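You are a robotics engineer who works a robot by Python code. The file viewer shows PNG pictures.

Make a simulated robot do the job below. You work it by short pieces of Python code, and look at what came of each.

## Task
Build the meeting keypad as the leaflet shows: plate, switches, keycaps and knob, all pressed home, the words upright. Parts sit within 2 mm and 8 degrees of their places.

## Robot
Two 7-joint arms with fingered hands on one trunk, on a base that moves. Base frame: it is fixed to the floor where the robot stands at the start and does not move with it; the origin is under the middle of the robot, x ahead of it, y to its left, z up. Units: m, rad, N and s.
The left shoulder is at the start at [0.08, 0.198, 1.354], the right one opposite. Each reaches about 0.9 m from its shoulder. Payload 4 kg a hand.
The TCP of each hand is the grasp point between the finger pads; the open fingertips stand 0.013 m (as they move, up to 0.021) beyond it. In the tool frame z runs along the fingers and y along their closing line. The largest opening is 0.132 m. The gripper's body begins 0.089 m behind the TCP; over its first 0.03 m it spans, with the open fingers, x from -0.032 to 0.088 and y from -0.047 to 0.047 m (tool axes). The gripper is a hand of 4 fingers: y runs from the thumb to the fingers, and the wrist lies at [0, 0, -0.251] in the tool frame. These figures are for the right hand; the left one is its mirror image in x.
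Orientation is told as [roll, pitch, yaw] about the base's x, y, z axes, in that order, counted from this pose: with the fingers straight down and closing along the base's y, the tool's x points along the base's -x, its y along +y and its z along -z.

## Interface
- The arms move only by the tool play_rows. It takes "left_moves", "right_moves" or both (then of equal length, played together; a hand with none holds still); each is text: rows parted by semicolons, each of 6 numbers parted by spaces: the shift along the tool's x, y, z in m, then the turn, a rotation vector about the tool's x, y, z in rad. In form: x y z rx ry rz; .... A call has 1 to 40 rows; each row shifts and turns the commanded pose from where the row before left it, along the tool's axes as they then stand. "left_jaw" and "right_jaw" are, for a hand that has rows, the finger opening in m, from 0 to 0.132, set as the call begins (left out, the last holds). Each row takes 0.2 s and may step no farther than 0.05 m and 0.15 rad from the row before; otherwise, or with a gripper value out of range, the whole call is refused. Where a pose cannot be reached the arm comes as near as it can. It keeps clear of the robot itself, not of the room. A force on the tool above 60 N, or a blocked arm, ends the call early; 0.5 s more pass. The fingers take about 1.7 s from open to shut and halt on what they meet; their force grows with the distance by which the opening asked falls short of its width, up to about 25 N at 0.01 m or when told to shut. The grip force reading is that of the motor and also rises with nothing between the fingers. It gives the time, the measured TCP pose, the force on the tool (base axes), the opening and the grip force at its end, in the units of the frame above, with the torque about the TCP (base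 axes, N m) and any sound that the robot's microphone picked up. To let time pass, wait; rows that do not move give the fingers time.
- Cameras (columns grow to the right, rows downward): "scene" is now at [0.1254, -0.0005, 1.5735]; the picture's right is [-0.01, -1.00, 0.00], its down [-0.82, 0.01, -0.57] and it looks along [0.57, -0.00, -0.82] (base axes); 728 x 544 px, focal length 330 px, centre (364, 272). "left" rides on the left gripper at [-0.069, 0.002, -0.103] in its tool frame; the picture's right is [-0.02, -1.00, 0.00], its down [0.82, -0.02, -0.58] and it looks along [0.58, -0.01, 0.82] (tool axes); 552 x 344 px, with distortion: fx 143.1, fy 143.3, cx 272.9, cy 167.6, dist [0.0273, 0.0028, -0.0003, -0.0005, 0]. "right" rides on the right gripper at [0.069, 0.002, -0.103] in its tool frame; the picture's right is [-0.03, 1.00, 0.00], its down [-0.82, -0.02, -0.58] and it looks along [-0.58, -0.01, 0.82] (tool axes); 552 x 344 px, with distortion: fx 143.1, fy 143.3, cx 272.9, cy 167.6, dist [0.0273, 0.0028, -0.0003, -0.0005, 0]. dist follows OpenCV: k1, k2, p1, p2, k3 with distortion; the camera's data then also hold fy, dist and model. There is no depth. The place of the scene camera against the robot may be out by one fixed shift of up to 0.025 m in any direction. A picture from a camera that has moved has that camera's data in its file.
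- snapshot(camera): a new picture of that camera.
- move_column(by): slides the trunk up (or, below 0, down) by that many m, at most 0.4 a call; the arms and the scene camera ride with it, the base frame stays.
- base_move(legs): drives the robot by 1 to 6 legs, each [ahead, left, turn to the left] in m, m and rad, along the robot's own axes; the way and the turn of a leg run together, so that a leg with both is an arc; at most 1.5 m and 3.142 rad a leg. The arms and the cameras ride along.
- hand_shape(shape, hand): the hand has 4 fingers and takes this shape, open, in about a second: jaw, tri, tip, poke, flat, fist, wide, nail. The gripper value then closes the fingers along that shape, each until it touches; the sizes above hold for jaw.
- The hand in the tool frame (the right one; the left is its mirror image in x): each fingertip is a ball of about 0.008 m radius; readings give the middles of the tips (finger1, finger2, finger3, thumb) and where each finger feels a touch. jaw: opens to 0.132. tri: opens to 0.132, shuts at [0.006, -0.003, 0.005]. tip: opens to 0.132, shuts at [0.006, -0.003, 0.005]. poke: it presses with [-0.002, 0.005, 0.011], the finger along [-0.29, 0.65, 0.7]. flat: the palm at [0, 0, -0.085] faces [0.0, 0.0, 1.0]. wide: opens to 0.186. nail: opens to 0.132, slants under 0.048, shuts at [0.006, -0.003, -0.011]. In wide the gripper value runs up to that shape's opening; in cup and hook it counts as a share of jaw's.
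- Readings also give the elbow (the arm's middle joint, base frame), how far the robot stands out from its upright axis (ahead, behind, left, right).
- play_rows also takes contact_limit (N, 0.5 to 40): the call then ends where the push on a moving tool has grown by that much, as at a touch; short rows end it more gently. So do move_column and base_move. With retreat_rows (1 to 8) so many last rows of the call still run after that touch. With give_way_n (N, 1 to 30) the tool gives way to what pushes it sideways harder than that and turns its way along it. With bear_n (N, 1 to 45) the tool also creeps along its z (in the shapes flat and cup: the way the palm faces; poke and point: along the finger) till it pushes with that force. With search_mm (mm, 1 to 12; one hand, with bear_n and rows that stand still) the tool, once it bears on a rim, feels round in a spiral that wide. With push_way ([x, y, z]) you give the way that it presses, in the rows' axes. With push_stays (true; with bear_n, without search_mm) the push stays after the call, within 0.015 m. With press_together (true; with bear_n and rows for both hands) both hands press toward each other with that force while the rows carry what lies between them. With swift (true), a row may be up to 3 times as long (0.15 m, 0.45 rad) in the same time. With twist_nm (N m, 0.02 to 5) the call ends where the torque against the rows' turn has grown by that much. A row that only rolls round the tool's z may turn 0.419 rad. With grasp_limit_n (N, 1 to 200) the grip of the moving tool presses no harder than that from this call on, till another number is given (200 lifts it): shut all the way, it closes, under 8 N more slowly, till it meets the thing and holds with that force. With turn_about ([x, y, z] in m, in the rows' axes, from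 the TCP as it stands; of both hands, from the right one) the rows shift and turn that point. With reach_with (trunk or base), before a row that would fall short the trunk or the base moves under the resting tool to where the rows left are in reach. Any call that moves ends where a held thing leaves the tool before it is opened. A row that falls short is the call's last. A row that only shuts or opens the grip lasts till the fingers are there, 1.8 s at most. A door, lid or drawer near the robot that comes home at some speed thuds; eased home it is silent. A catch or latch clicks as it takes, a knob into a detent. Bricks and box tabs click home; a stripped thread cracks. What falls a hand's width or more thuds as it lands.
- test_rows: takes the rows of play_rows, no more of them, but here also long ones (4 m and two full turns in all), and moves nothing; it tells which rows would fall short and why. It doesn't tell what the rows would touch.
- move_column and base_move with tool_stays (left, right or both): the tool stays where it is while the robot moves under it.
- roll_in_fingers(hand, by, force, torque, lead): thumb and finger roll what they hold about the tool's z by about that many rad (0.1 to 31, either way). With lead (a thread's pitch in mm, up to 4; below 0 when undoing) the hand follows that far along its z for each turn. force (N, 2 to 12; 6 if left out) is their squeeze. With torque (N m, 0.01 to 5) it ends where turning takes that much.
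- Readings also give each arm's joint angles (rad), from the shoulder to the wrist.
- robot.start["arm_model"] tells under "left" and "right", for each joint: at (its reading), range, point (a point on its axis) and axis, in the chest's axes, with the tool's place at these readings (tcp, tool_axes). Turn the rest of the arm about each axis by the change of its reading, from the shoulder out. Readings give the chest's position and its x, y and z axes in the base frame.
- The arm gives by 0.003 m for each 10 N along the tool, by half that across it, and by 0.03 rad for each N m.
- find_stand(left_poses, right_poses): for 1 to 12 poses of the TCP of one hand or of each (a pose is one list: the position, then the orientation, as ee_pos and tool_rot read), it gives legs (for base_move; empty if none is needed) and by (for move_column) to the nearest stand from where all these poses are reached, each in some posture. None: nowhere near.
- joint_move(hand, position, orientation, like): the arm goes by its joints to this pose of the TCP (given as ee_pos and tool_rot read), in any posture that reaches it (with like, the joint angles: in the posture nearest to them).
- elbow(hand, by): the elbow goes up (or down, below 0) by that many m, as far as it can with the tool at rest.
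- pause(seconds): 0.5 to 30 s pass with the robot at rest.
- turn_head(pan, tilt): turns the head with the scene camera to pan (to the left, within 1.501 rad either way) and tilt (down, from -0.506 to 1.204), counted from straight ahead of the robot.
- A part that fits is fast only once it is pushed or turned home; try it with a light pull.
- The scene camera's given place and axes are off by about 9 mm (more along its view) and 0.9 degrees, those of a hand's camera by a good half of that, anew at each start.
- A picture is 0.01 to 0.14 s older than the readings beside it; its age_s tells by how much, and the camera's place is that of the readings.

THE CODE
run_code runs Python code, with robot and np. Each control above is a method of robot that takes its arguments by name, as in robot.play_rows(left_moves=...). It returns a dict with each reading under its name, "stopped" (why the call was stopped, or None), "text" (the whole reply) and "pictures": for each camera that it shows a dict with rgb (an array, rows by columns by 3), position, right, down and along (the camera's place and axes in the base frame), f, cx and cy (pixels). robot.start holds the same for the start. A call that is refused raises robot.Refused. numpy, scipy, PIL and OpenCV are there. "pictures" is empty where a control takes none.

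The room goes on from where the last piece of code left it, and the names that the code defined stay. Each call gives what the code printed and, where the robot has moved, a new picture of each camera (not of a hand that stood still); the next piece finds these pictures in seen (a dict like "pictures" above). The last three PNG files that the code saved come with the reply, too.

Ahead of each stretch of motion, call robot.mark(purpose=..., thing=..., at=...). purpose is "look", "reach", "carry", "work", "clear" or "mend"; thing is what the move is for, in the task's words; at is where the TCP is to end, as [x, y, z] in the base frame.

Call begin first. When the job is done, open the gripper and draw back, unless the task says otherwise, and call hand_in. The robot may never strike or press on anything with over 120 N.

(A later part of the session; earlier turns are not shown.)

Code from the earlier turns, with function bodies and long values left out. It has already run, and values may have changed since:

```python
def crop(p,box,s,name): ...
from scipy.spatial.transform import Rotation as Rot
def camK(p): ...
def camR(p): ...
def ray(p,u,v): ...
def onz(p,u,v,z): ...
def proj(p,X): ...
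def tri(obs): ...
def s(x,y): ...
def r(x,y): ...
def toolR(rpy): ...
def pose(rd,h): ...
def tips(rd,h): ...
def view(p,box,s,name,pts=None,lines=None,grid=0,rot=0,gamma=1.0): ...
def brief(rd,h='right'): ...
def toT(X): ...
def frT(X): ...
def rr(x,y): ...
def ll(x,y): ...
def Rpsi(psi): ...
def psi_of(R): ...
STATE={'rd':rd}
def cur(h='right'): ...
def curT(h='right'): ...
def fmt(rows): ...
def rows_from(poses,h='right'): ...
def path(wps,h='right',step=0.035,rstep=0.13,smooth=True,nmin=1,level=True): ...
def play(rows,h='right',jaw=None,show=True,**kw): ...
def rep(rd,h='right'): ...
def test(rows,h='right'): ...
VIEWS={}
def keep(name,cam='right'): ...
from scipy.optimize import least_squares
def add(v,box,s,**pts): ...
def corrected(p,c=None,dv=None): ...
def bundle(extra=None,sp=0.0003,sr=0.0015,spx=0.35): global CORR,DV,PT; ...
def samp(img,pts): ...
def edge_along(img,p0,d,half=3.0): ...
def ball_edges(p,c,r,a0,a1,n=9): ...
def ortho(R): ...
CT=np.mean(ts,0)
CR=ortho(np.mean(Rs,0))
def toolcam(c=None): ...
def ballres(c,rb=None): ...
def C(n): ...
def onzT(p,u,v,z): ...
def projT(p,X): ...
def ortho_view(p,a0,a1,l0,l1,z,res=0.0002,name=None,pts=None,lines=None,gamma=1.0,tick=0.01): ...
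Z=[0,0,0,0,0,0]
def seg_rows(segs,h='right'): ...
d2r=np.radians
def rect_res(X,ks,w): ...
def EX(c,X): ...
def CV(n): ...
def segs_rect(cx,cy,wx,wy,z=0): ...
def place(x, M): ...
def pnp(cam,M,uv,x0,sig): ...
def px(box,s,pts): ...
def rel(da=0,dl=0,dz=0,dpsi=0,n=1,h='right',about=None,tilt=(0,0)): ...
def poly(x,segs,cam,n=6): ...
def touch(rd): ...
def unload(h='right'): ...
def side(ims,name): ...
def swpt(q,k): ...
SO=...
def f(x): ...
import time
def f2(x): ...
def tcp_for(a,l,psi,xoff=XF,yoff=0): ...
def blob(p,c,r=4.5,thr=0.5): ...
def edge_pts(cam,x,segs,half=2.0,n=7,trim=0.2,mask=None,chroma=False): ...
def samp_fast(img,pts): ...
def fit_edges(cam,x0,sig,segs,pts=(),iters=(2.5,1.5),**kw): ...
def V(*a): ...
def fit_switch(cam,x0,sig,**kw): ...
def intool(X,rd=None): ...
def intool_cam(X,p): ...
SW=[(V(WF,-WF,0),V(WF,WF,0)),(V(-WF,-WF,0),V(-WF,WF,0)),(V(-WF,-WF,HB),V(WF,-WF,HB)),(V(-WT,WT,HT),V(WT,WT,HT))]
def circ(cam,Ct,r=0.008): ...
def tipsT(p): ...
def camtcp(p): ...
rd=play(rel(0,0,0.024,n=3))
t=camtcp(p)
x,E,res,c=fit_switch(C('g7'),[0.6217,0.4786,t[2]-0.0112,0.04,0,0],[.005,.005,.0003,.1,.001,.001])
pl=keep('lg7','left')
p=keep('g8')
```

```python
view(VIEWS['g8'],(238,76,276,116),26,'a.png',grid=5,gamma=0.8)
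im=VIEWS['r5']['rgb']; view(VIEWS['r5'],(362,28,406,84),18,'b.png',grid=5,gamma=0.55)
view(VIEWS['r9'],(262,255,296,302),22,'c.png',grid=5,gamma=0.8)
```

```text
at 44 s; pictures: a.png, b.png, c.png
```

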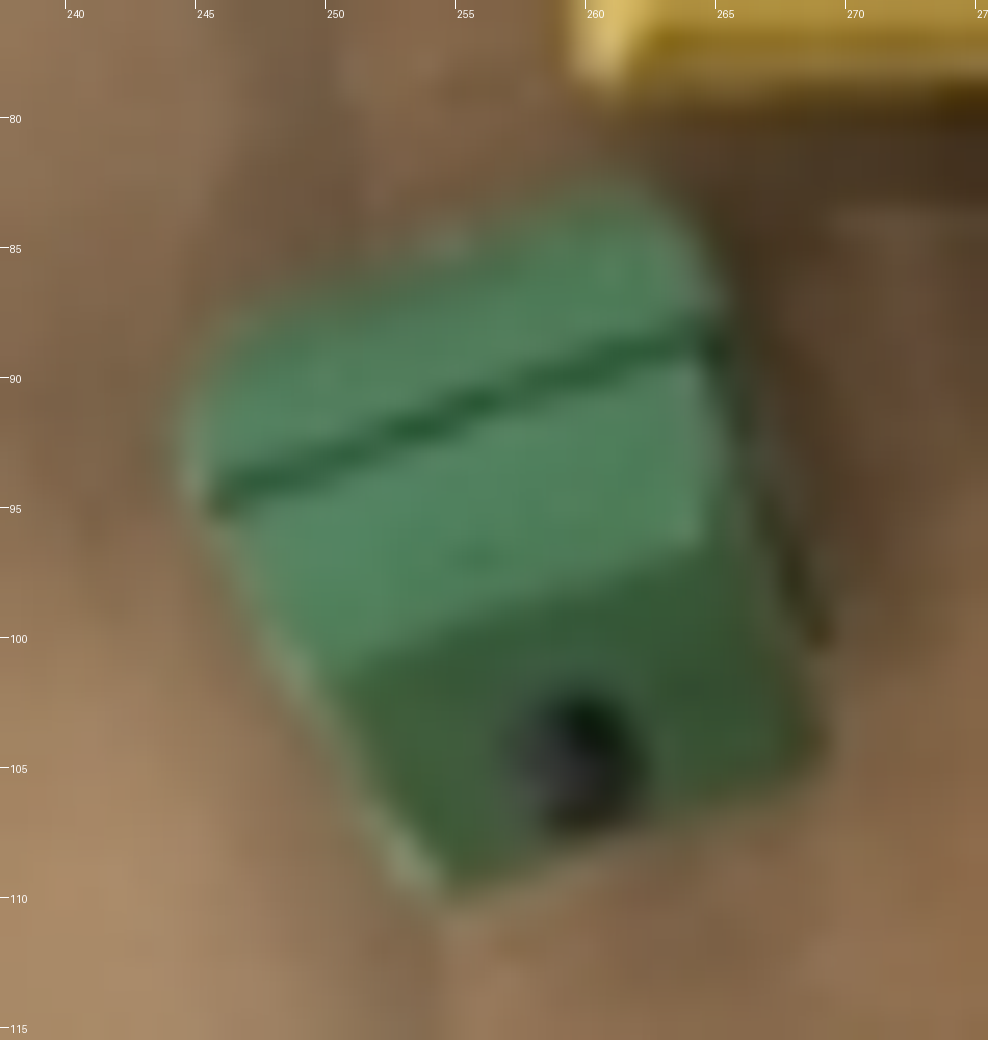

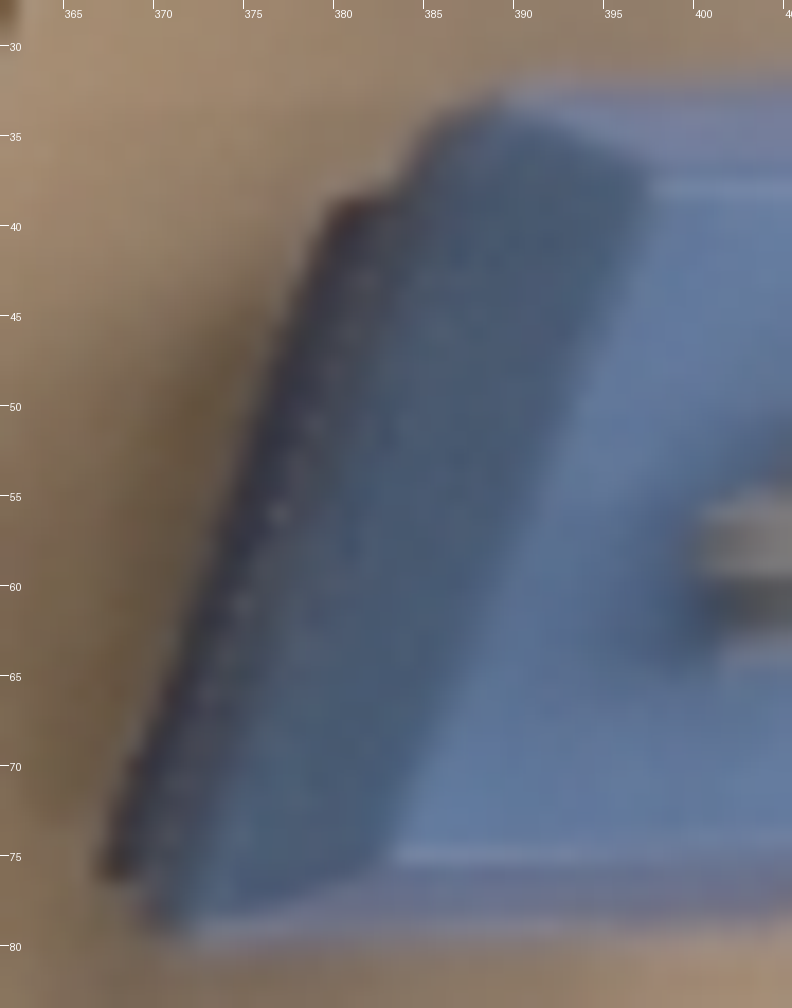

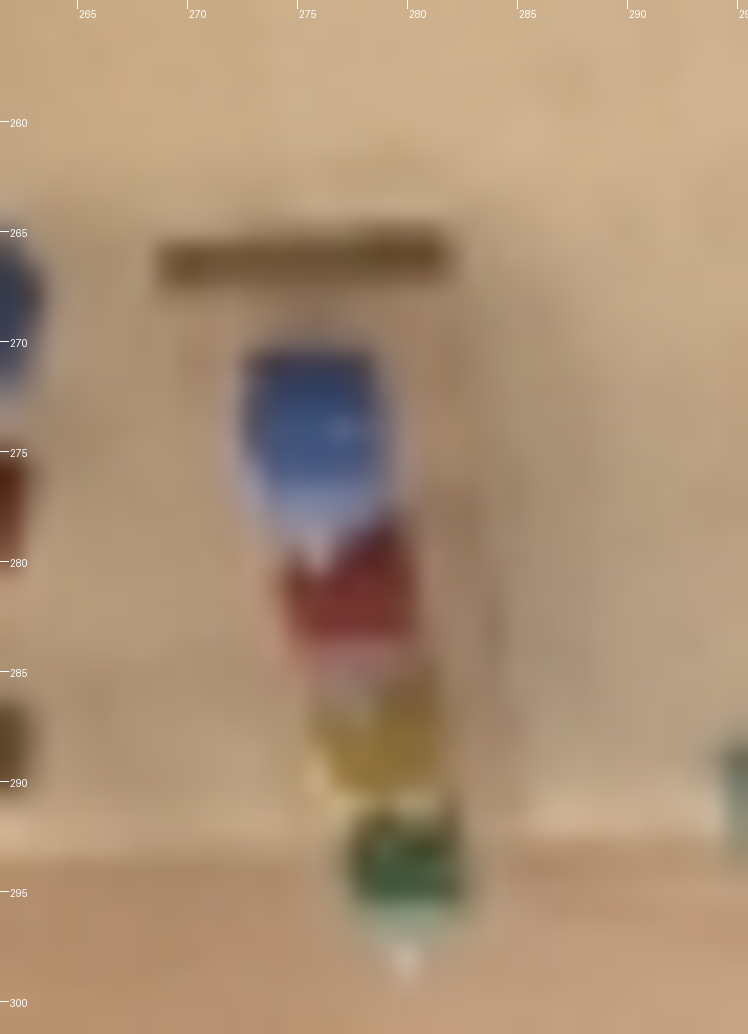

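```python
def swp(q,k):
    wl,wl2,wf,wt,z1,z2,z3,z4,hp=q; lev,sa,sl=k
    w,z={'low':(wl,0),'lt':(wl2,z1),'fb':(wf,z1),'ft':(wf,z2),'top':(wt,z3),'stem':(0,z4),'sb':(0,z3),'post':(0,-hp)}[lev]
    return (sa*w,sl*w,z)
SO2=[s for s in SO if s[0]!='r5']+[('r5',0,(362,28),18,{('low',-1,1):(338,203),('low',-1,-1):(92,880),('fb',-1,1):(428,118),('ft',-1,1):(498,92),('fb',-1,-1):(135,925),('ft',-1,-1):(188,948),('top',-1,1):(660,178),('top',-1,-1):(388,862)}),
 ('r5',0,(355,20),9,{('ft',1,1):(668,100),('ft',1,-1):(462,532),('top',1,1):(683,148),('top',1,-1):(508,492),('stem',0,0):(523,333),('sb',0,0):(455,345)}),
 ('r9',0,(262,255),22,{('stem',0,0):(320,565),('low',1,-1):(243,350),('low',-1,-1):(378,348)}),('r9',2,(262,255),22,{('stem',0,0):(407,968)}),
 ('g8',1,(230,40),11,{('stem',0,0):(448,286),('ft',1,-1):(314,128),('ft',-1,-1):(582,117),('ft',-1,1):(576,430),('ft',1,1):(331,434),('top',1,-1):(356,164),('top',-1,-1):(549,160),('top',-1,1):(549,406),('top',1,1):(360,408)})]
LY={('low',1,1):(322,686),('low',1,-1):(703,548),('low',-1,1):(455,905),('low',-1,-1):(838,760),('lt',1,1):(222,520),('lt',1,-1):(700,362),('fb',1,1):(195,492),('fb',1,-1):(722,315),('fb',-1,-1):(835,648),('ft',1,1):(172,415),('ft',1,-1):(695,235),('top',1,1):(228,318),('top',1,-1):(630,170),('post',0,0):(590,770)}
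vs=sorted({s[0] for s in SO2})
# lying start: local z toward -l and down, local x up, local y toward +a
def Rly(yaw,dip,roll):
    z=V(0,-np.cos(dip),-np.sin(dip)); y=V(1,0,0); x=np.cross(y,z)
    return Rot.from_euler('z',yaw).as_matrix()@Rot.from_rotvec([0,roll,0]).as_matrix()@np.c_[x,y,z]
print(Rly(0,0.5,0))
def f3(x):
    q=x[:9]; zb=x[9]; r_=[]; P_=x[10:19].reshape(3,3); L=x[19:25]; dv=x[25:].reshape(-1,3)
    cams={v:corrected(VIEWS[v],dv=np.r_[d,0,0,0]) for v,d in zip(vs,dv)}
    for v,i,box,s,d in SO2:
        X=place(np.r_[P_[i,:2],zb,P_[i,2],0,0],np.array([swp(q,k) for k in d]))
        r_.append((projT(cams[v],X)-px(box,s,d.values())).ravel()/0.4)
    X=np.array([swp(q,k) for k in LY])@Rly(*L[3:]).T+L[:3]
    r_.append((projT(cams['g8'],X)-px((238,76),26,LY.values())).ravel()/0.4)
    allp=np.array([swp(q,(lev,a,b)) for lev in ['low','fb','ft','top'] for a in (-1,1) for b in (-1,1)])@Rly(*L[3:]).T+L[:3]
    r_.append([(allp[:,2].min()-zb)/0.001,(zb-0.8113)/0.0005]); r_.append(dv.ravel()/0.0006); return np.concatenate(r_)
x0=np.r_[0.006,0.007,0.0078,0.006,0.005,0.007,0.0115,0.0155,0.003,0.8113,0.626,0.3405,0.03,0.622,0.433,0.03,0.6215,0.4785,0.03,0.629,0.455,0.821,0.3,0.6,0,np.zeros(3*len(vs))]
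s3=least_squares(f3,x0,x_scale=1e-3,loss='soft_l1'); x=s3.x
print('wl,wl2,wf,wt,z1,z2,z3,z4,hp',x[:9]*1000,'zb',x[9],'\n',x[10:19].reshape(3,3),'\nlying',x[19:22],np.degrees(x[22:25]),'rms',np.sqrt(np.mean(s3.fun**2))*0.4)
print(np.sqrt(np.diag(np.linalg.inv(s3.jac.T@s3.jac)))[:10]*1000, dict(zip(vs,np.round(x[25:].reshape(-1,3)*1000,1).tolist())))
Q=x[:9].copy(); LYP=x[19:25].copy(); RL=Rly(*LYP[3:]); print(RL)
for lev in ['low','fb','ft','top']: print(lev,(np.array([swp(Q,(lev,a,b)) for a in (-1,1) for b in (-1,1)])@RL.T+LYP[:3]).round(4).tolist())
print('stem',np.array(swp(Q,('stem',0,0)))@RL.T+LYP[:3])
```

```text
[[ 0.      1.      0.    ]
 [ 0.4794  0.     -0.8776]
 [-0.8776  0.     -0.4794]]
wl,wl2,wf,wt,z1,z2,z3,z4,hp [ 6.7667  7.5885  7.9245  6.0222  4.9086  7.3884 11.3521 15.2665  2.1062] zb 0.8114642533925246 
 [[0.626  0.3409 0.0293]
 [0.6222 0.4323 0.0242]
 [0.6214 0.4772 0.0232]] 
lying [0.6314 0.4562 0.8192] [ 15.339  -24.8787 -12.6736] rms 0.40044927994690527
[0.1626 0.3298 0.0569 0.0541 0.3991 0.3723 0.3506 0.3671 0.5272 0.4847] {'g1': [-0.6, -0.7, -0.1], 'g8': [1.3, -0.2, -0.1], 'r2': [0.1, 0.2, 0.4], 'r3': [-0.4, 0.3, -0.0], 'r5': [0.7, -0.1, 0.4], 'r7': [-0.5, 1.0, -0.1], 'r9': [0.1, -0.2, -1.3]}
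[[ 0.3032  0.9409  0.151 ]
 [-0.3531  0.2581 -0.8993]
 [-0.8851  0.2194  0.4104]]
low [[0.623, 0.4568, 0.8237], [0.6357, 0.4603, 0.8267], [0.6271, 0.452, 0.8117], [0.6398, 0.4555, 0.8147]]
fb [[0.6223, 0.4525, 0.8265], [0.6372, 0.4566, 0.83], [0.6271, 0.4469, 0.8125], [0.642, 0.451, 0.816]]
ft [[0.6227, 0.4503, 0.8275], [0.6376, 0.4544, 0.831], [0.6275, 0.4447, 0.8135], [0.6424, 0.4488, 0.817]]
top [[0.6256, 0.4465, 0.8279], [0.637, 0.4496, 0.8305], [0.6293, 0.4423, 0.8172], [0.6406, 0.4454, 0.8199]]
stem [0.6337 0.4424 0.8255]
at 44 s; pictures: none, as the robot has not moved
```

```python
def Rly(yaw,dip,roll):
    z=V(0,-np.cos(dip),-np.sin(dip)); y=V(1,0,0); x=-np.cross(y,z)
    return Rot.from_euler('z',yaw).as_matrix()@Rot.from_rotvec([0,roll,0]).as_matrix()@np.c_[x,y,z]
s3=least_squares(f3,x0,x_scale=1e-3,loss='soft_l1'); x=s3.x
print('wl,wl2,wf,wt,z1,z2,z3,z4,hp',x[:9]*1000,'zb',x[9],'\n',x[10:19].reshape(3,3),'\nlying',x[19:22],np.degrees(x[22:25]),'rms',np.sqrt(np.mean(s3.fun**2))*0.4)
print(np.sqrt(np.diag(np.linalg.inv(s3.jac.T@s3.jac)))[:10]*1000, dict(zip(vs,np.round(x[25:].reshape(-1,3)*1000,1).tolist())))
Q=x[:9].copy(); LYP=x[19:25].copy(); RL=Rly(*LYP[3:]); print(RL)
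for lev in ['low','fb','ft','top']: print(lev,(np.array([swp(Q,(lev,a,b)) for a in (-1,1) for b in (-1,1)])@RL.T+LYP[:3]).round(4).tolist())
print('stem',np.array(swp(Q,('stem',0,0)))@RL.T+LYP[:3])
cam=corrected(VIEWS['g8'],dv=np.r_[x[25:].reshape(-1,3)[vs.index('g8')],0,0,0])
def wire(q):
    L=[]
    for lev in ['low','lt','fb','ft','top']: L.append(np.array([swp(q,(lev,a,b)) for a,b in [(1,1),(1,-1),(-1,-1),(-1,1),(1,1)]]))
    L.append(np.array([swp(q,('post',0,0)),swp(q,('stem',0,0))])); return L
view(VIEWS['g8'],(238,76,276,116),22,'a.png',lines=[projT(cam,w@RL.T+LYP[:3]) for w in wire(Q)],grid=5,gamma=0.8)
```

```text
wl,wl2,wf,wt,z1,z2,z3,z4,hp [ 6.7648  7.077   7.9039  6.0187  4.9977  7.4604 11.4606 15.3488  1.3732] zb 0.8114514332788325 
 [[0.626  0.3409 0.0292]
 [0.6222 0.4323 0.0242]
 [0.6213 0.4771 0.0233]] 
lying [0.631  0.4558 0.8235] [17.2688 40.8289  1.2762] rms 0.36140225386528624
[0.1486 0.2416 0.0544 0.0527 0.283  0.2776 0.2622 0.2975 0.3982 0.4795] {'g1': [-0.6, -0.7, -0.2], 'g8': [1.2, -0.3, 0.0], 'r2': [0.1, 0.2, 0.4], 'r3': [-0.4, 0.3, -0.1], 'r5': [0.8, -0.1, 0.5], 'r7': [-0.5, 1.0, -0.1], 'r9': [0.1, -0.2, -1.3]}
[[ 0.2102  0.9547  0.2107]
 [-0.6193  0.2968 -0.7269]
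 [ 0.7565 -0.0223 -0.6536]]
low [[0.6231, 0.458, 0.8185], [0.636, 0.462, 0.8182], [0.6259, 0.4496, 0.8287], [0.6388, 0.4536, 0.8284]]
fb [[0.6228, 0.4547, 0.8144], [0.6379, 0.4594, 0.8141], [0.6261, 0.4449, 0.8264], [0.6412, 0.4496, 0.826]]
ft [[0.6233, 0.4529, 0.8128], [0.6384, 0.4576, 0.8124], [0.6267, 0.4431, 0.8248], [0.6417, 0.4478, 0.8244]]
top [[0.6264, 0.4494, 0.8116], [0.6379, 0.453, 0.8113], [0.6289, 0.4419, 0.8207], [0.6404, 0.4455, 0.8204]]
stem [0.6342 0.4446 0.8134]
at 44 s; pictures: a.png
```

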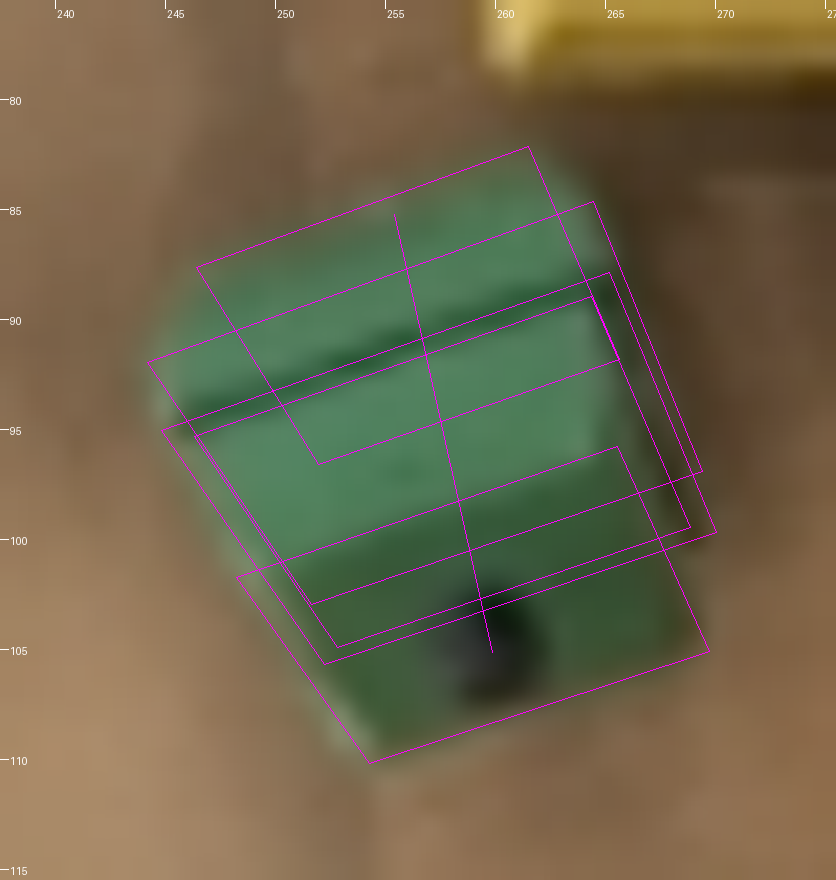

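```python
PIN=V(-0.018,0,0.005)
def Rof(psi,lam): return Rpsi(psi)@Rot.from_euler('y',lam).as_matrix()
def par(p,R):
    psi=psi_of(R); M=Rpsi(psi).T@R; lam=np.arctan2(M[0,2],M[2,2]); return np.r_[toT(p+R@PIN),psi,lam]
def now(): return par(*cur())
def campose(p):
    R=ortho(camR(p))@CR.T; return np.array(p['position'])-R@CT,R
def pose5(w):
    R=Rof(w[3],w[4]); return frT(w[:3])-R@PIN,R
def plan(wps,step=0.035,rstep=0.13,smooth=True,start=None):
    p,R=start or cur(); c=par(p,R); W=np.array([c]+[list(w) for w in wps],float)
    cost=np.array([max(np.linalg.norm(d[:3])/step,np.linalg.norm(d[3:])/rstep,1e-6) for d in np.diff(W,axis=0)])
    s=np.r_[0,np.cumsum(cost)]; tot=s[-1]
    if smooth and tot>2.5: n=int(np.ceil(tot+1.0)); w=np.ones(n); w[0]=w[-1]=0.5
    else: n=max(1,int(np.ceil(tot-0.05))); w=np.ones(n)
    t=np.cumsum(w)/w.sum()*tot; Wn=np.array([np.interp(t,s,W[:,i]) for i in range(5)]).T
    res=Rot.from_matrix(Rof(c[3],c[4]).T@R).as_rotvec(); rows=[]
    for w_,tt in zip(Wn,t):
        Qm=Rof(w_[3],w_[4])@Rot.from_rotvec(res*(1-tt/tot)).as_matrix(); q=frT(w_[:3])-Qm@PIN
        rows.append(np.r_[R.T@(q-p),Rot.from_matrix(R.T@Qm).as_rotvec()]); p,R=q,Qm
    return rows
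def rep(rd,h='right'):
    w=par(*pose(rd,h))
    print('t %.1f'%rd['time'],'stop:',rd['stopped'],'| pinch',np.round(w[:3],4),'psi %.1f lean %.1f'%tuple(np.degrees(w[3:])),'F',np.round(toT(rd[h+'_force']),1),'w',rd[h+'_width'],'grip',rd[h+'_finger_force'])
    for l in rd['text'].split('\n'):
        if l.strip() and (l.startswith(h+'_touch') or not any(l.startswith(k) for k in ['time','left','right','trunk','robot x','stands','chest','head','stopped'])): print('   ',l)
def reach(wps):
    rows=plan(wps,step=0.12,rstep=0.35,smooth=False); t=robot.test_rows(right_moves=fmt(rows)); print(len(rows),t['text'].split('\n')[0])
LAM=d2r(30); ps=d2r(-88.4)
print(now())
pre=[(0.624,0.40,0.87,0,d2r(10)),(0.626,0.341,0.85,ps,LAM)]
reach(pre+[(0.626,0.341,0.819,ps,LAM),(0.612,0.0,0.83,d2r(-91.6),LAM),(0.614,0.072,0.83,d2r(-91.6),LAM),(0.622,0.432,0.819,ps,LAM),(0.61,-0.032,0.835,d2r(-91.6),LAM)])
reach(pre+[(0.632,0.451,0.821,d2r(-72.7),d2r(50)),(0.632,0.451,0.821,d2r(-72.7),d2r(75)),(0.632,0.451,0.821,d2r(-72.7),d2r(-8))])
```

```text
[ 0.6195  0.5146  0.8446  1.603  -0.    ]
20 right hand would fall short: row 10, 15, 16, 17, 18 (row 10: joint 5 at its end (1 is at the shoulder); short by 0.031 m and 0.052 rad; another posture of the arm reaches the last pose; with reach_with the robot looks for a place from which the rows are in reach)
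16 right hand would fall short: row 10, 11, 12, 13, 14, 15 (row 10: joint 5 at its end (1 is at the shoulder); short by 0.056 m and 0.227 rad; another posture of the arm reaches the last pose; with reach_with the robot looks for a place from which the rows are in reach)
at 44 s; pictures: scene
```

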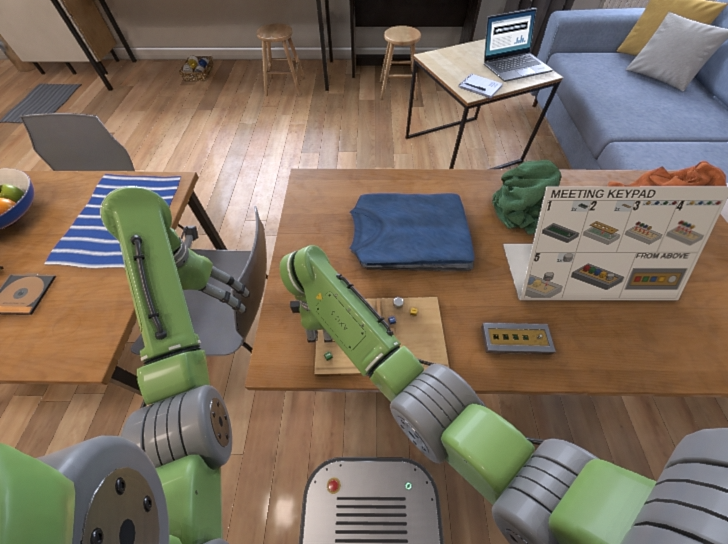

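```python
AM=robot.start['arm_model']
def fk(q,h='right'):
    m=AM[h]; T=np.eye(4); pts=[]
    for qi,q0,pt,ax in zip(q,m['at'],m['point'],m['axis']):
        ax=np.array(ax)/np.linalg.norm(ax); Rj=Rot.from_rotvec(ax*(qi-q0)).as_matrix(); J=np.eye(4); J[:3,:3]=Rj; J[:3,3]=np.array(pt)-Rj@pt
        pts.append(T[:3,:3]@pt+T[:3,3]); T=T@J
    return T[:3,:3]@m['tcp']+T[:3,3],T[:3,:3]@np.array(m['tool_axes']).T,np.array(pts)
rd=STATE['rd']; CH=np.array(rd['chest position']); CA=np.array(rd['chest axes']); print(CA)
CA=Rot.from_euler('z',-0.283).as_matrix()
q0=np.array(rd['right_joint angles']); p_,R_,_=fk(q0); print(CH+CA@p_,rd['right_ee_pos'],np.round(CA@R_-cur()[1],3))
LO,HI=np.array(AM['right']['range']).T
def ik(w,qi,dz=0,dch=(0,0),pose_=None,margin=0.0,wreg=0.01):
    p,R=pose_ or pose5(w); p=CA.T@(p-CH-[0,0,dz]-frT([dch[0],dch[1],0])); R=CA.T@R
    def f(q):
        a,b,_=fk(q); return np.r_[(a-p)*10,Rot.from_matrix(b.T@R).as_rotvec()*2,wreg*(q-qi)*0.1]
    s=least_squares(f,np.clip(qi,LO+margin+1e-6,HI-margin-1e-6),bounds=(LO+margin,HI-margin),max_nfev=60); return s.x,np.linalg.norm(s.fun[:6])
for name,ps_,sg in [('psi-90 rear (lean right)',-90,1),('psi+90 rear (lean left)',90,1),('psi+90 front (lean right)',90,-1),('psi-90 front (lean left)',-90,-1)]:
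    for lam in (15,30):
        out=[]
        for a,l in [(0.622,0.432),(0.626,0.341),(0.612,0.072),(0.61,-0.03)]:
            qi=q0.copy(); qi[6]=2.3 if ps_<0 else -0.6
            q,e=ik((a,l,0.82,d2r(ps_),d2r(sg*lam)),qi); out.append('%s e%.3f'%(np.round(q[3:],2),e))
        print(name,lam,*out)
```

```text
[[ 0.9602 -0.2793 -0.0021]
 [ 0.2793  0.9602 -0.0012]
 [ 0.0023  0.0006  1.    ]]
[0.7323 0.3054 0.8516] [0.7332, 0.3059, 0.8496] [[-0.     0.     0.002]
 [ 0.     0.     0.   ]
 [-0.001 -0.002 -0.   ]]
psi-90 rear (lean right) 15 [1.44 2.7  2.02 3.  ] e0.000 [1.28 2.71 2.04 2.78] e0.000 [1.1  2.59 2.24 1.97] e0.000 [0.87 2.56 2.22 1.75] e0.000
psi-90 rear (lean right) 30 [1.72 2.86 2.01 2.94] e0.222 [1.78 2.86 2.16 2.64] e0.135 [0.91 2.73 2.35 1.79] e0.000 [0.64 2.67 2.34 1.58] e0.000
psi+90 rear (lean left) 15 [ 0.82  2.15  2.21 -0.13] e0.000 [ 0.97  2.11  2.23 -0.32] e0.000 [ 1.2   2.2   2.03 -0.87] e0.000 [ 1.1   2.28  1.92 -1.06] e0.000
psi+90 rear (lean left) 30 [ 0.56  1.94  2.28 -0.07] e0.000 [ 0.73  1.85  2.32 -0.28] e0.000 [ 1.17  1.95  2.01 -0.69] e0.000 [ 1.16  2.06  1.82 -0.84] e0.000
psi+90 front (lean right) 15 [ 1.15  2.76  1.92 -0.18] e0.000 [ 1.22  2.73  2.01 -0.44] e0.000 [ 1.    2.6   2.19 -1.23] e0.000 [ 0.77  2.59  2.16 -1.42] e0.000
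psi+90 front (lean right) 30 [ 1.71  2.86  2.01 -0.28] e0.254 [ 1.74  2.86  2.15 -0.6 ] e0.153 [ 0.8   2.75  2.28 -1.4 ] e0.000 [ 0.53  2.72  2.22 -1.56] e0.000
psi-90 front (lean left) 15 [1.25 2.11 2.29 3.  ] e0.018 [1.13 2.08 2.29 2.84] e0.000 [1.23 2.19 2.05 2.36] e0.000 [1.17 2.26 1.94 2.16] e0.000
psi-90 front (lean left) 30 [0.97 1.92 2.35 3.  ] e0.158 [0.72 1.91 2.28 2.97] e0.000 [1.17 1.94 2.03 2.54] e0.000 [1.18 2.05 1.83 2.39] e0.000
at 44 s; pictures: none, as the robot has not moved
```

```python
LAM=d2r(25); PSW=d2r(91.6)
robot.mark(purpose='reach',thing='blue switch',at=pose5((0.626,0.3409,0.8194,PSW,LAM))[0].tolist())
rd=robot.hand_shape(shape='jaw',hand='right'); STATE['rd']=rd
rows=plan([(0.623,0.43,0.858,PSW,d2r(10)),(0.626,0.355,0.855,PSW,d2r(23)),(0.626,0.3409,0.842,PSW,LAM)],step=0.022)
print(len(rows))
rd=play(rows,jaw=0.020,grasp_limit_n=200)
time.sleep(0.5)
p=keep('b1'); print(rd['right_fingertips'],rd['right_joint angles'],par(*campose(p)))
view(p,(200,100,350,215),7,'a.png',grid=10,gamma=0.8)
```

```text
10
t 47.5 stop: None | pinch [0.6267 0.3402 0.8413] psi 91.6 lean 24.9 F [0.4 0.7 0.3] w 0.0192 grip 0.1
[[0.0181, 0.0106, 0.003], [-0.0187, 0.0098, 0.003], [-0.018, -0.0103, 0.0041], [0.0176, -0.015, 0.003]] [-0.599, -0.052, 0.906, 0.764, 1.902, 2.33, -0.353] [0.6258 0.3392 0.8421 1.5967 0.433 ]
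at 47 s; pictures: scene, right, a.png
```

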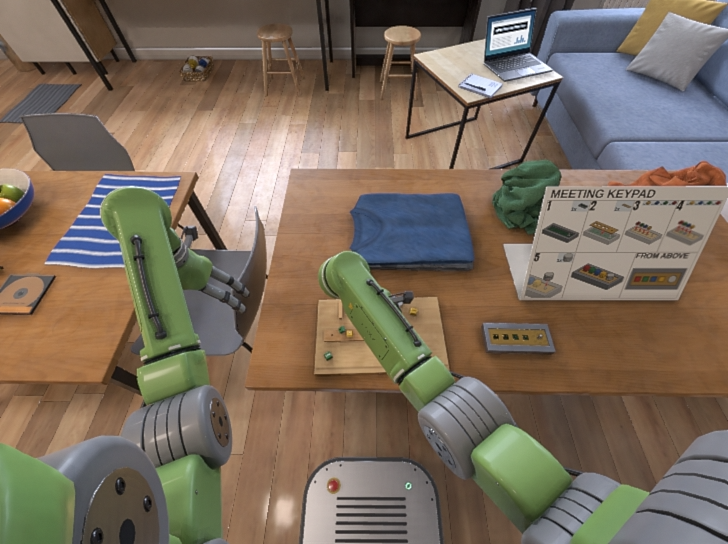

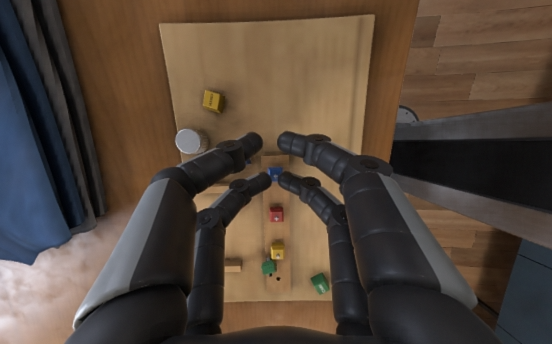

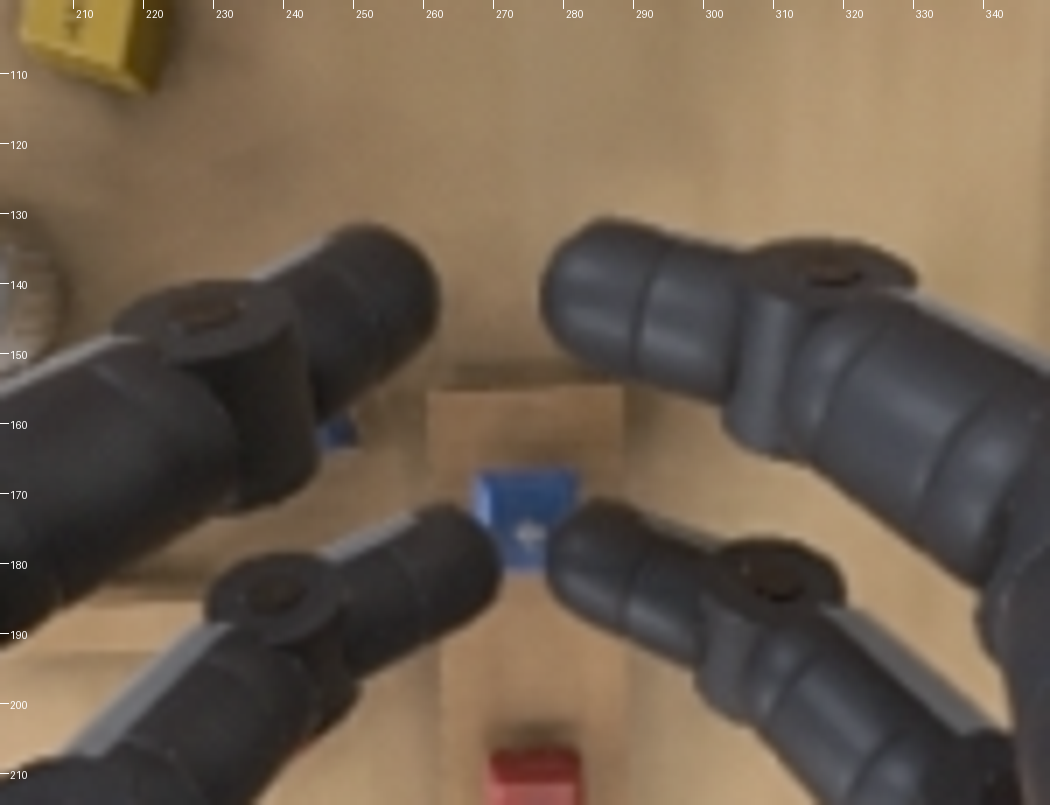

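```python
print(rd['text'])
p2=keep('b1b'); print(np.abs(p2['rgb'].astype(int)-p['rgb']).mean())
rd=play([Z],jaw=0.024); print(rd['right_fingertips'])
p=keep('b2')
view(p,(200,100,350,215),7,'a.png',grid=10,gamma=0.8)
```

```text
time: 47.5
left_ee_pos: [0.7973, 0.5185, 0.9892]
left_tool_rot: [0.0, 0.0, -0.285]
left_force: [-0.2, 0.3, -0.4]
left_wrist_torque: [0.0, -0.03, -0.01]
left_width: 0.1318
left_finger_force: 0.1
left_shape: jaw
left_fingertips: [[-0.018, 0.0742, 0.0048], [0.0179, 0.0742, 0.0052], [0.0176, -0.074, 0.0049], [-0.0183, -0.0749, 0.0043]]
left_joint angles: [0.374, -0.375, 1.443, 0.925, 1.101, -2.646, 2.299]
left_elbow: [0.5012, 0.493, 1.1518]
right_ee_pos: [0.6927, 0.14, 0.8534]
right_tool_rot: [-0.002, 0.434, 1.318]
right_force: [0.6, 0.6, 0.3]
right_wrist_torque: [0.02, 0.0, 0.02]
right_width: 0.0192
right_finger_force: 0.1
right_shape: jaw
right_fingertips: [[0.0181, 0.0106, 0.003], [-0.0187, 0.0098, 0.003], [-0.018, -0.0103, 0.0041], [0.0176, -0.015, 0.003]]
right_joint angles: [-0.599, -0.052, 0.906, 0.764, 1.902, 2.33, -0.353]
right_elbow: [0.4246, 0.1482, 1.1036]
right joints allow a turn about the tool's z of: [3.665, -2.967]
trunk travel left (down, up): [-0.766, 0.074]
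robot x, y, heading: [0.2686, 0.3175, -0.28]
stands out: [0.546, 0.275, 0.427, 0.291]
chest position: [0.2706, 0.3149, 1.3563]
chest axes: [[0.9602, -0.2793, -0.0021], [0.2793, 0.9602, -0.001], [0.0023, 0.0004, 1.0]]
head pan, tilt: [-0.009, 0.96]
14.112190694865745
t 48.0 stop: None | pinch [0.6264 0.3403 0.8414] psi 91.6 lean 24.9 F [-0.1  0.3 -0.3] w 0.0226 grip 0.0
[[0.0177, 0.0199, 0.0049], [-0.0185, 0.0199, 0.006], [-0.0178, -0.0198, 0.0061], [0.0176, -0.0197, 0.0051]]
at 48 s; pictures: scene, right, a.png
```

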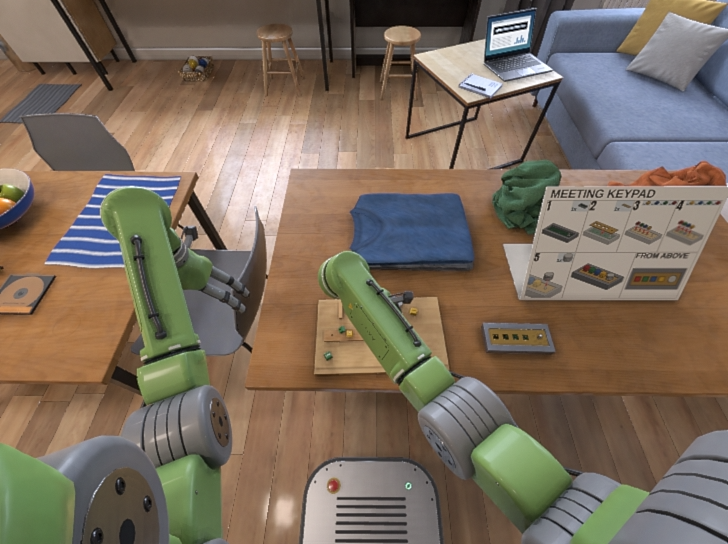

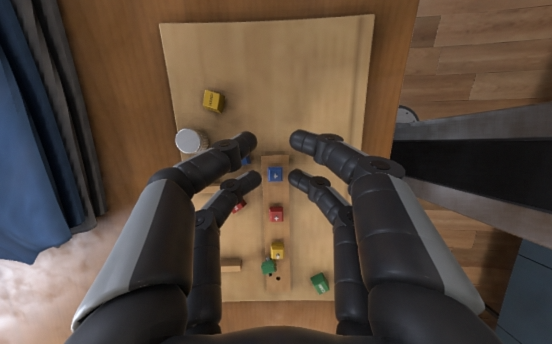

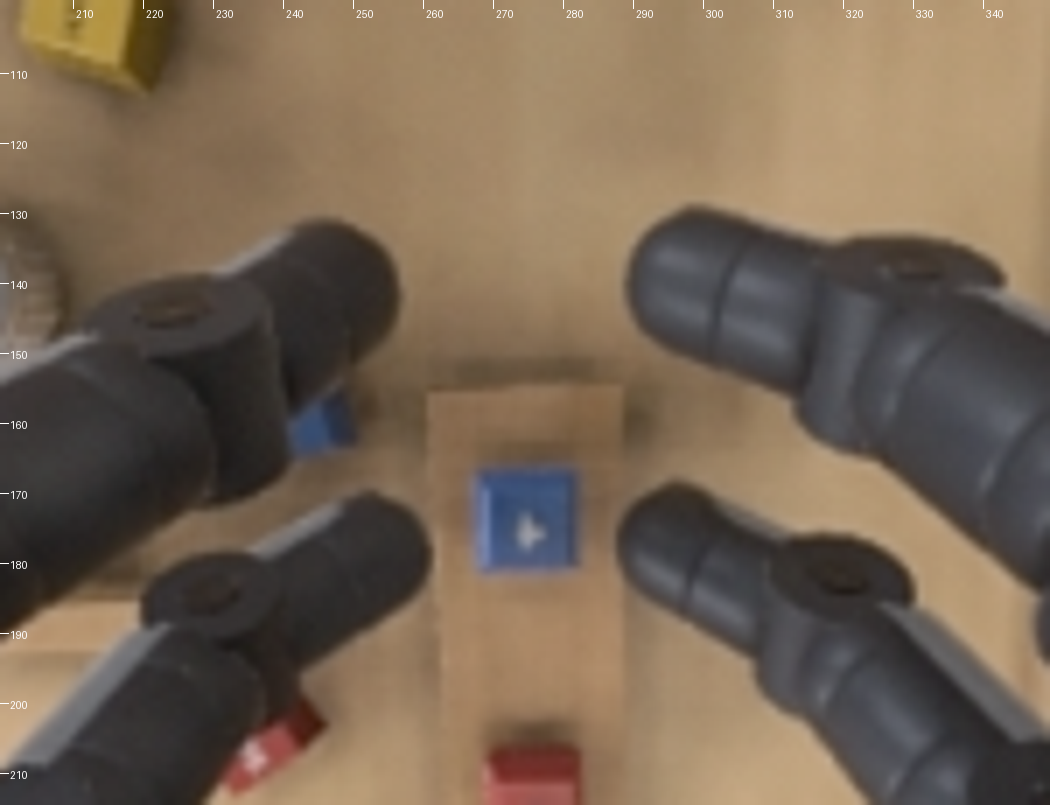

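```python
side([view(VIEWS['b1b'],(235,120,315,200),7,None,gamma=0.6),view(VIEWS['b2'],(235,120,315,200),7,None,gamma=0.6)],'a.png')
HB=-0.0025;HT=0.004;HS=0.0079;WF=0.0079;WT=0.006;ZF=0.8189
SW=[(V(WF,-WF,0),V(WF,WF,0)),(V(-WF,-WF,0),V(-WF,WF,0)),(V(-WF,-WF,HB),V(WF,-WF,HB)),(V(-WF,WF,0),V(WF,WF,0))]
x,E,res,c=fit_switch(C('b2'),[0.626,0.3409,ZF,0.029,0,0],[.005,.005,.0002,.1,.001,.001]); print(x[:3],np.degrees(x[3]),res,par(*campose(VIEWS['b2'])))
side([view(VIEWS['r7'],(225,172,325,205),11,None,gamma=0.5)],'b.png')
view(VIEWS['b2'],(232,160,318,195),13,'c.png',lines=[circ(C('b2'),t) for t in tipsT(VIEWS['b2'])]+poly(x,SW,C('b2')),gamma=0.55)
```

```text
[0.6253 0.3411 0.8189] 0.4109484679535115 [-0.14, -0.02, -0.01, -0.04] [0.6256 0.3394 0.8422 1.5971 0.4331]
at 48 s; pictures: a.png, b.png, c.png
```

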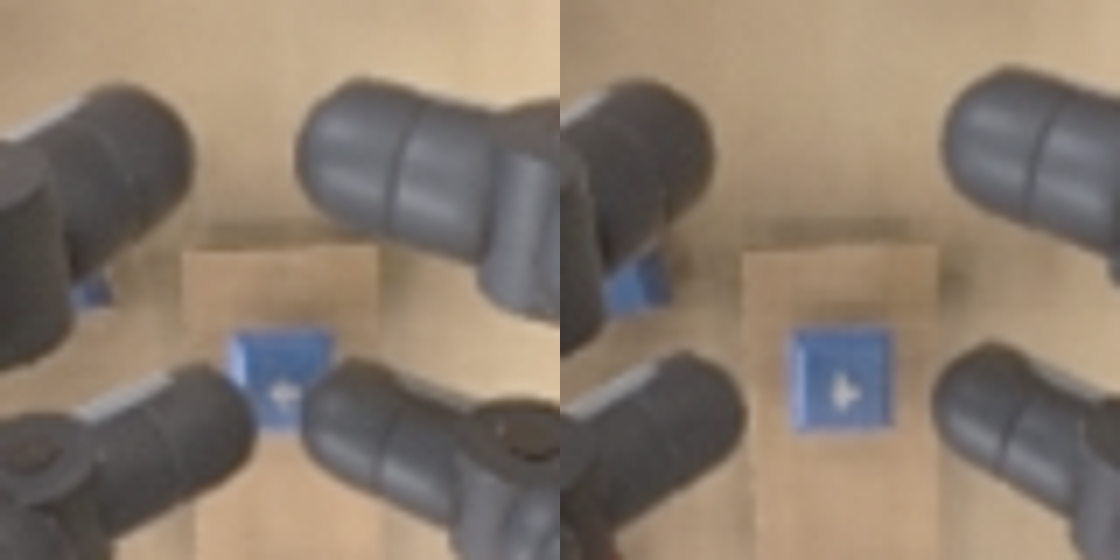

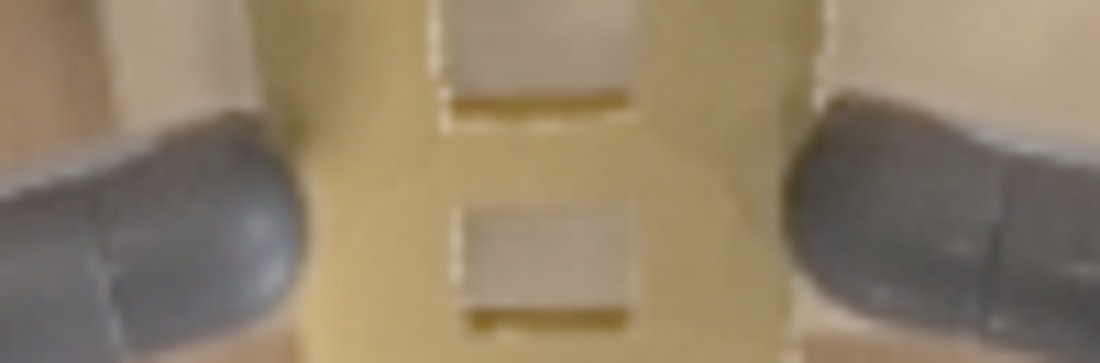

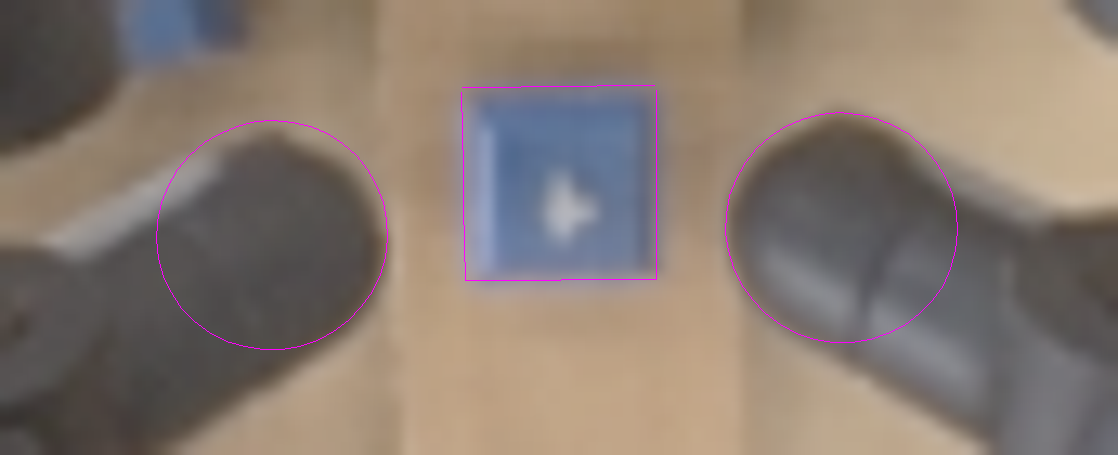

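```python
def relp(da=0,dl=0,dz=0,dpsi=0,dlam=0,n=1):
    w=now(); p,R=cur(); out=[]; R0_=Rof(w[3],w[4]); X=p+R@PIN
    for i in range(1,n+1):
        k=i/n; Qm=Rof(w[3]+k*dpsi,w[4]+k*dlam)@R0_.T@R
        out.append((X+frT([da*k,dl*k,dz*k])-Qm@PIN,Qm))
    return rows_from(out)
def best(p):
    """pinch pose: mean of the arm's reading and the camera's data"""
    return (par(*campose(p))+par(*pose(p['rd'],'right')))/2
wc=par(*campose(VIEWS['b2'])); wb=best(VIEWS['b2'])
rd=play(relp(x[0]-wc[0],x[1]-wc[1],0.8228-wb[2],n=3)+[Z])
p=keep('b3'); wc=par(*campose(p)); print(wc,best(p))
x,E,res,c=fit_switch(C('b3'),[0.626,0.3409,ZF,0.029,0,0],[.005,.005,.0002,.1,.001,.001]); print(x[:3],np.degrees(x[3]),res,'offset',x[:2]-wc[:2])
view(p,(232,155,318,205),12,'a.png',lines=[circ(C('b3'),t) for t in tipsT(p)]+poly(x,SW,C('b3')),gamma=0.6)
```

```text
t 49.3 stop: None | pinch [0.626  0.3425 0.822 ] psi 91.6 lean 24.9 F [-0.   0.1 -0.7] w 0.0233 grip 0.1
[0.6245 0.341  0.8219 1.5977 0.4348] [0.6253 0.3418 0.822  1.5983 0.4344]
[0.6243 0.3403 0.8188] 0.2178792705270922 [0.05, -0.11, 0.6, -0.57] offset [-0.0002 -0.0007]
at 49 s; pictures: scene, right, a.png
```

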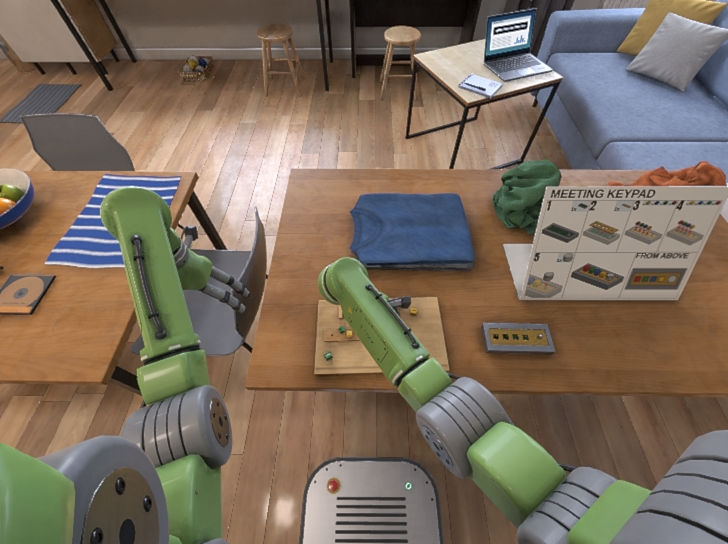

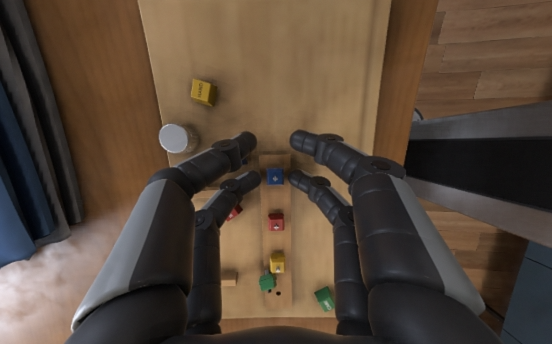

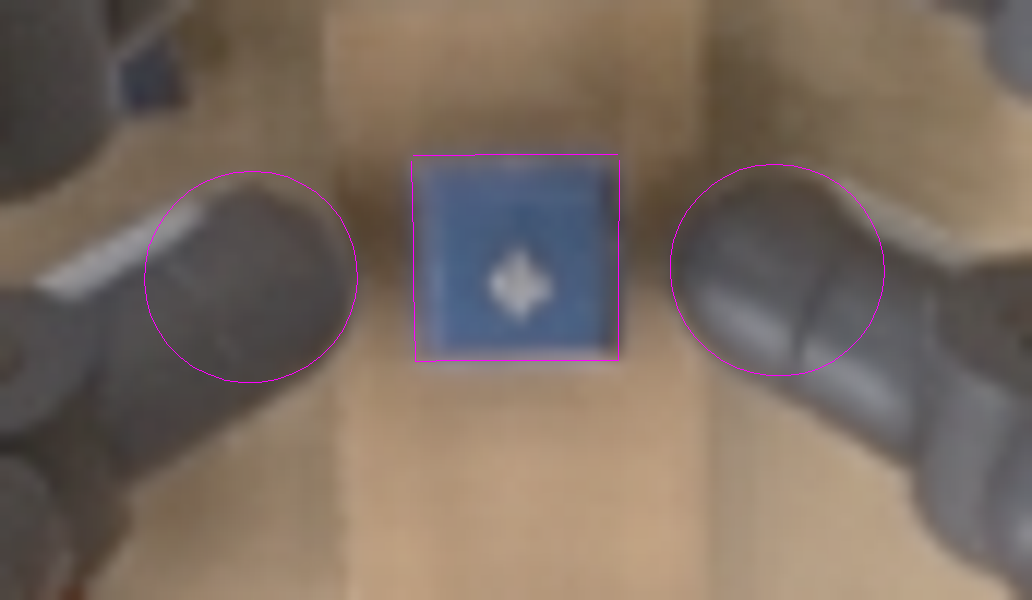

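```python
def gap(p,v=180.3):
    """inner edges of the rear balls along a picture row"""
    pass
def zoom(n,name='a.png',extra=None,s=12,g=0.6): return view(VIEWS[n],(240,158,310,200),s,name,lines=extra,gamma=g)
rd=play([Z]*2,jaw=0.0,grasp_limit_n=1.5)
p=keep('b4'); print(rd['right_fingertips'],par(*campose(p)))
zoom('b4')
```

```text
t 50.7 stop: None | pinch [0.6261 0.3425 0.822 ] psi 91.6 lean 24.9 F [-1.3 -0.7  0. ] w 0.0041 grip 1.7
    right_touch: [-, [-0.0222, 0.0153, 0.0152], [-0.0221, -0.0156, 0.014], -]
[[0.0187, 0.0066, 0.0056], [-0.0174, 0.017, 0.0056], [-0.0178, -0.0159, 0.0055], [0.0174, -0.0075, 0.0046]] [0.6247 0.3411 0.8219 1.5976 0.4345]
at 51 s; pictures: scene, right, a.png
```

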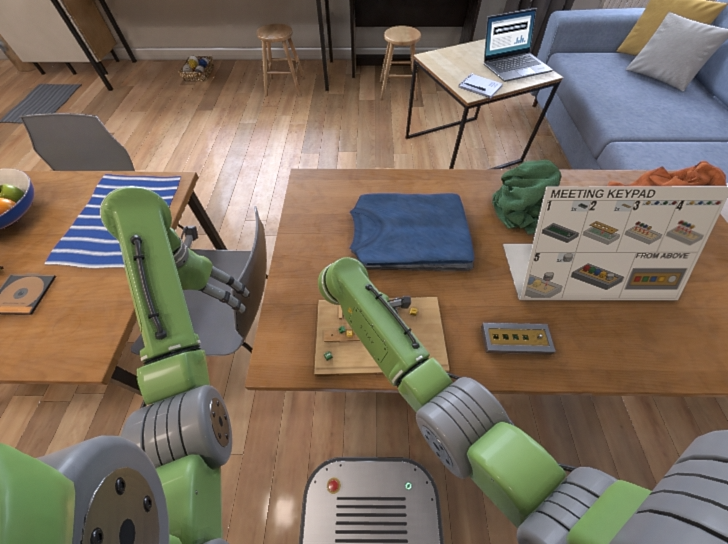

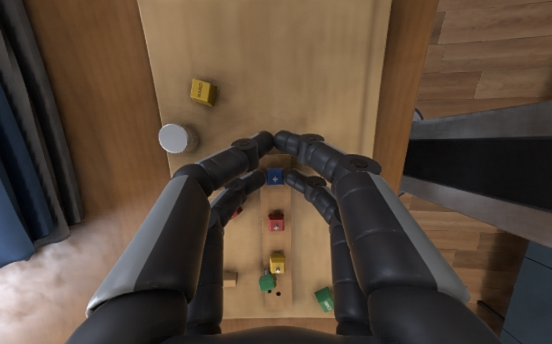

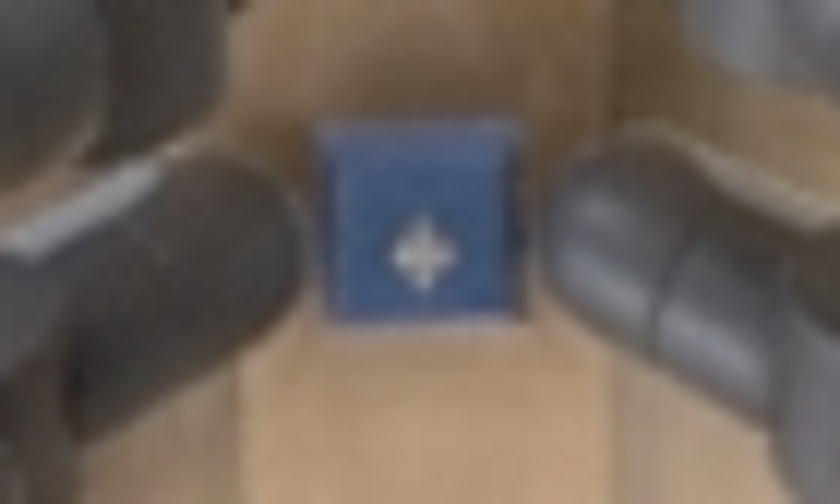

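```python
rd=play(relp(dz=0.0012)+[Z]*2)
p=keep('b5'); print(rd['right_fingertips'],par(*campose(p)))
side([zoom('b4',None,s=9),zoom('b5',None,s=9)],'a.png')
```

```text
t 51.4 stop: None | pinch [0.6258 0.3405 0.8234] psi 91.6 lean 24.9 F [ 0.   0.9 -1.5] w 0.004 grip 1.3
    right_touch: [-, [-0.0236, 0.0163, 0.0154], [-0.0232, -0.014, 0.0156], -]
[[0.0187, 0.0066, 0.0056], [-0.0174, 0.017, 0.0056], [-0.0178, -0.0159, 0.0055], [0.0174, -0.0075, 0.0046]] [0.6244 0.3406 0.8232 1.5983 0.4359]
at 51 s; pictures: scene, a.png
```

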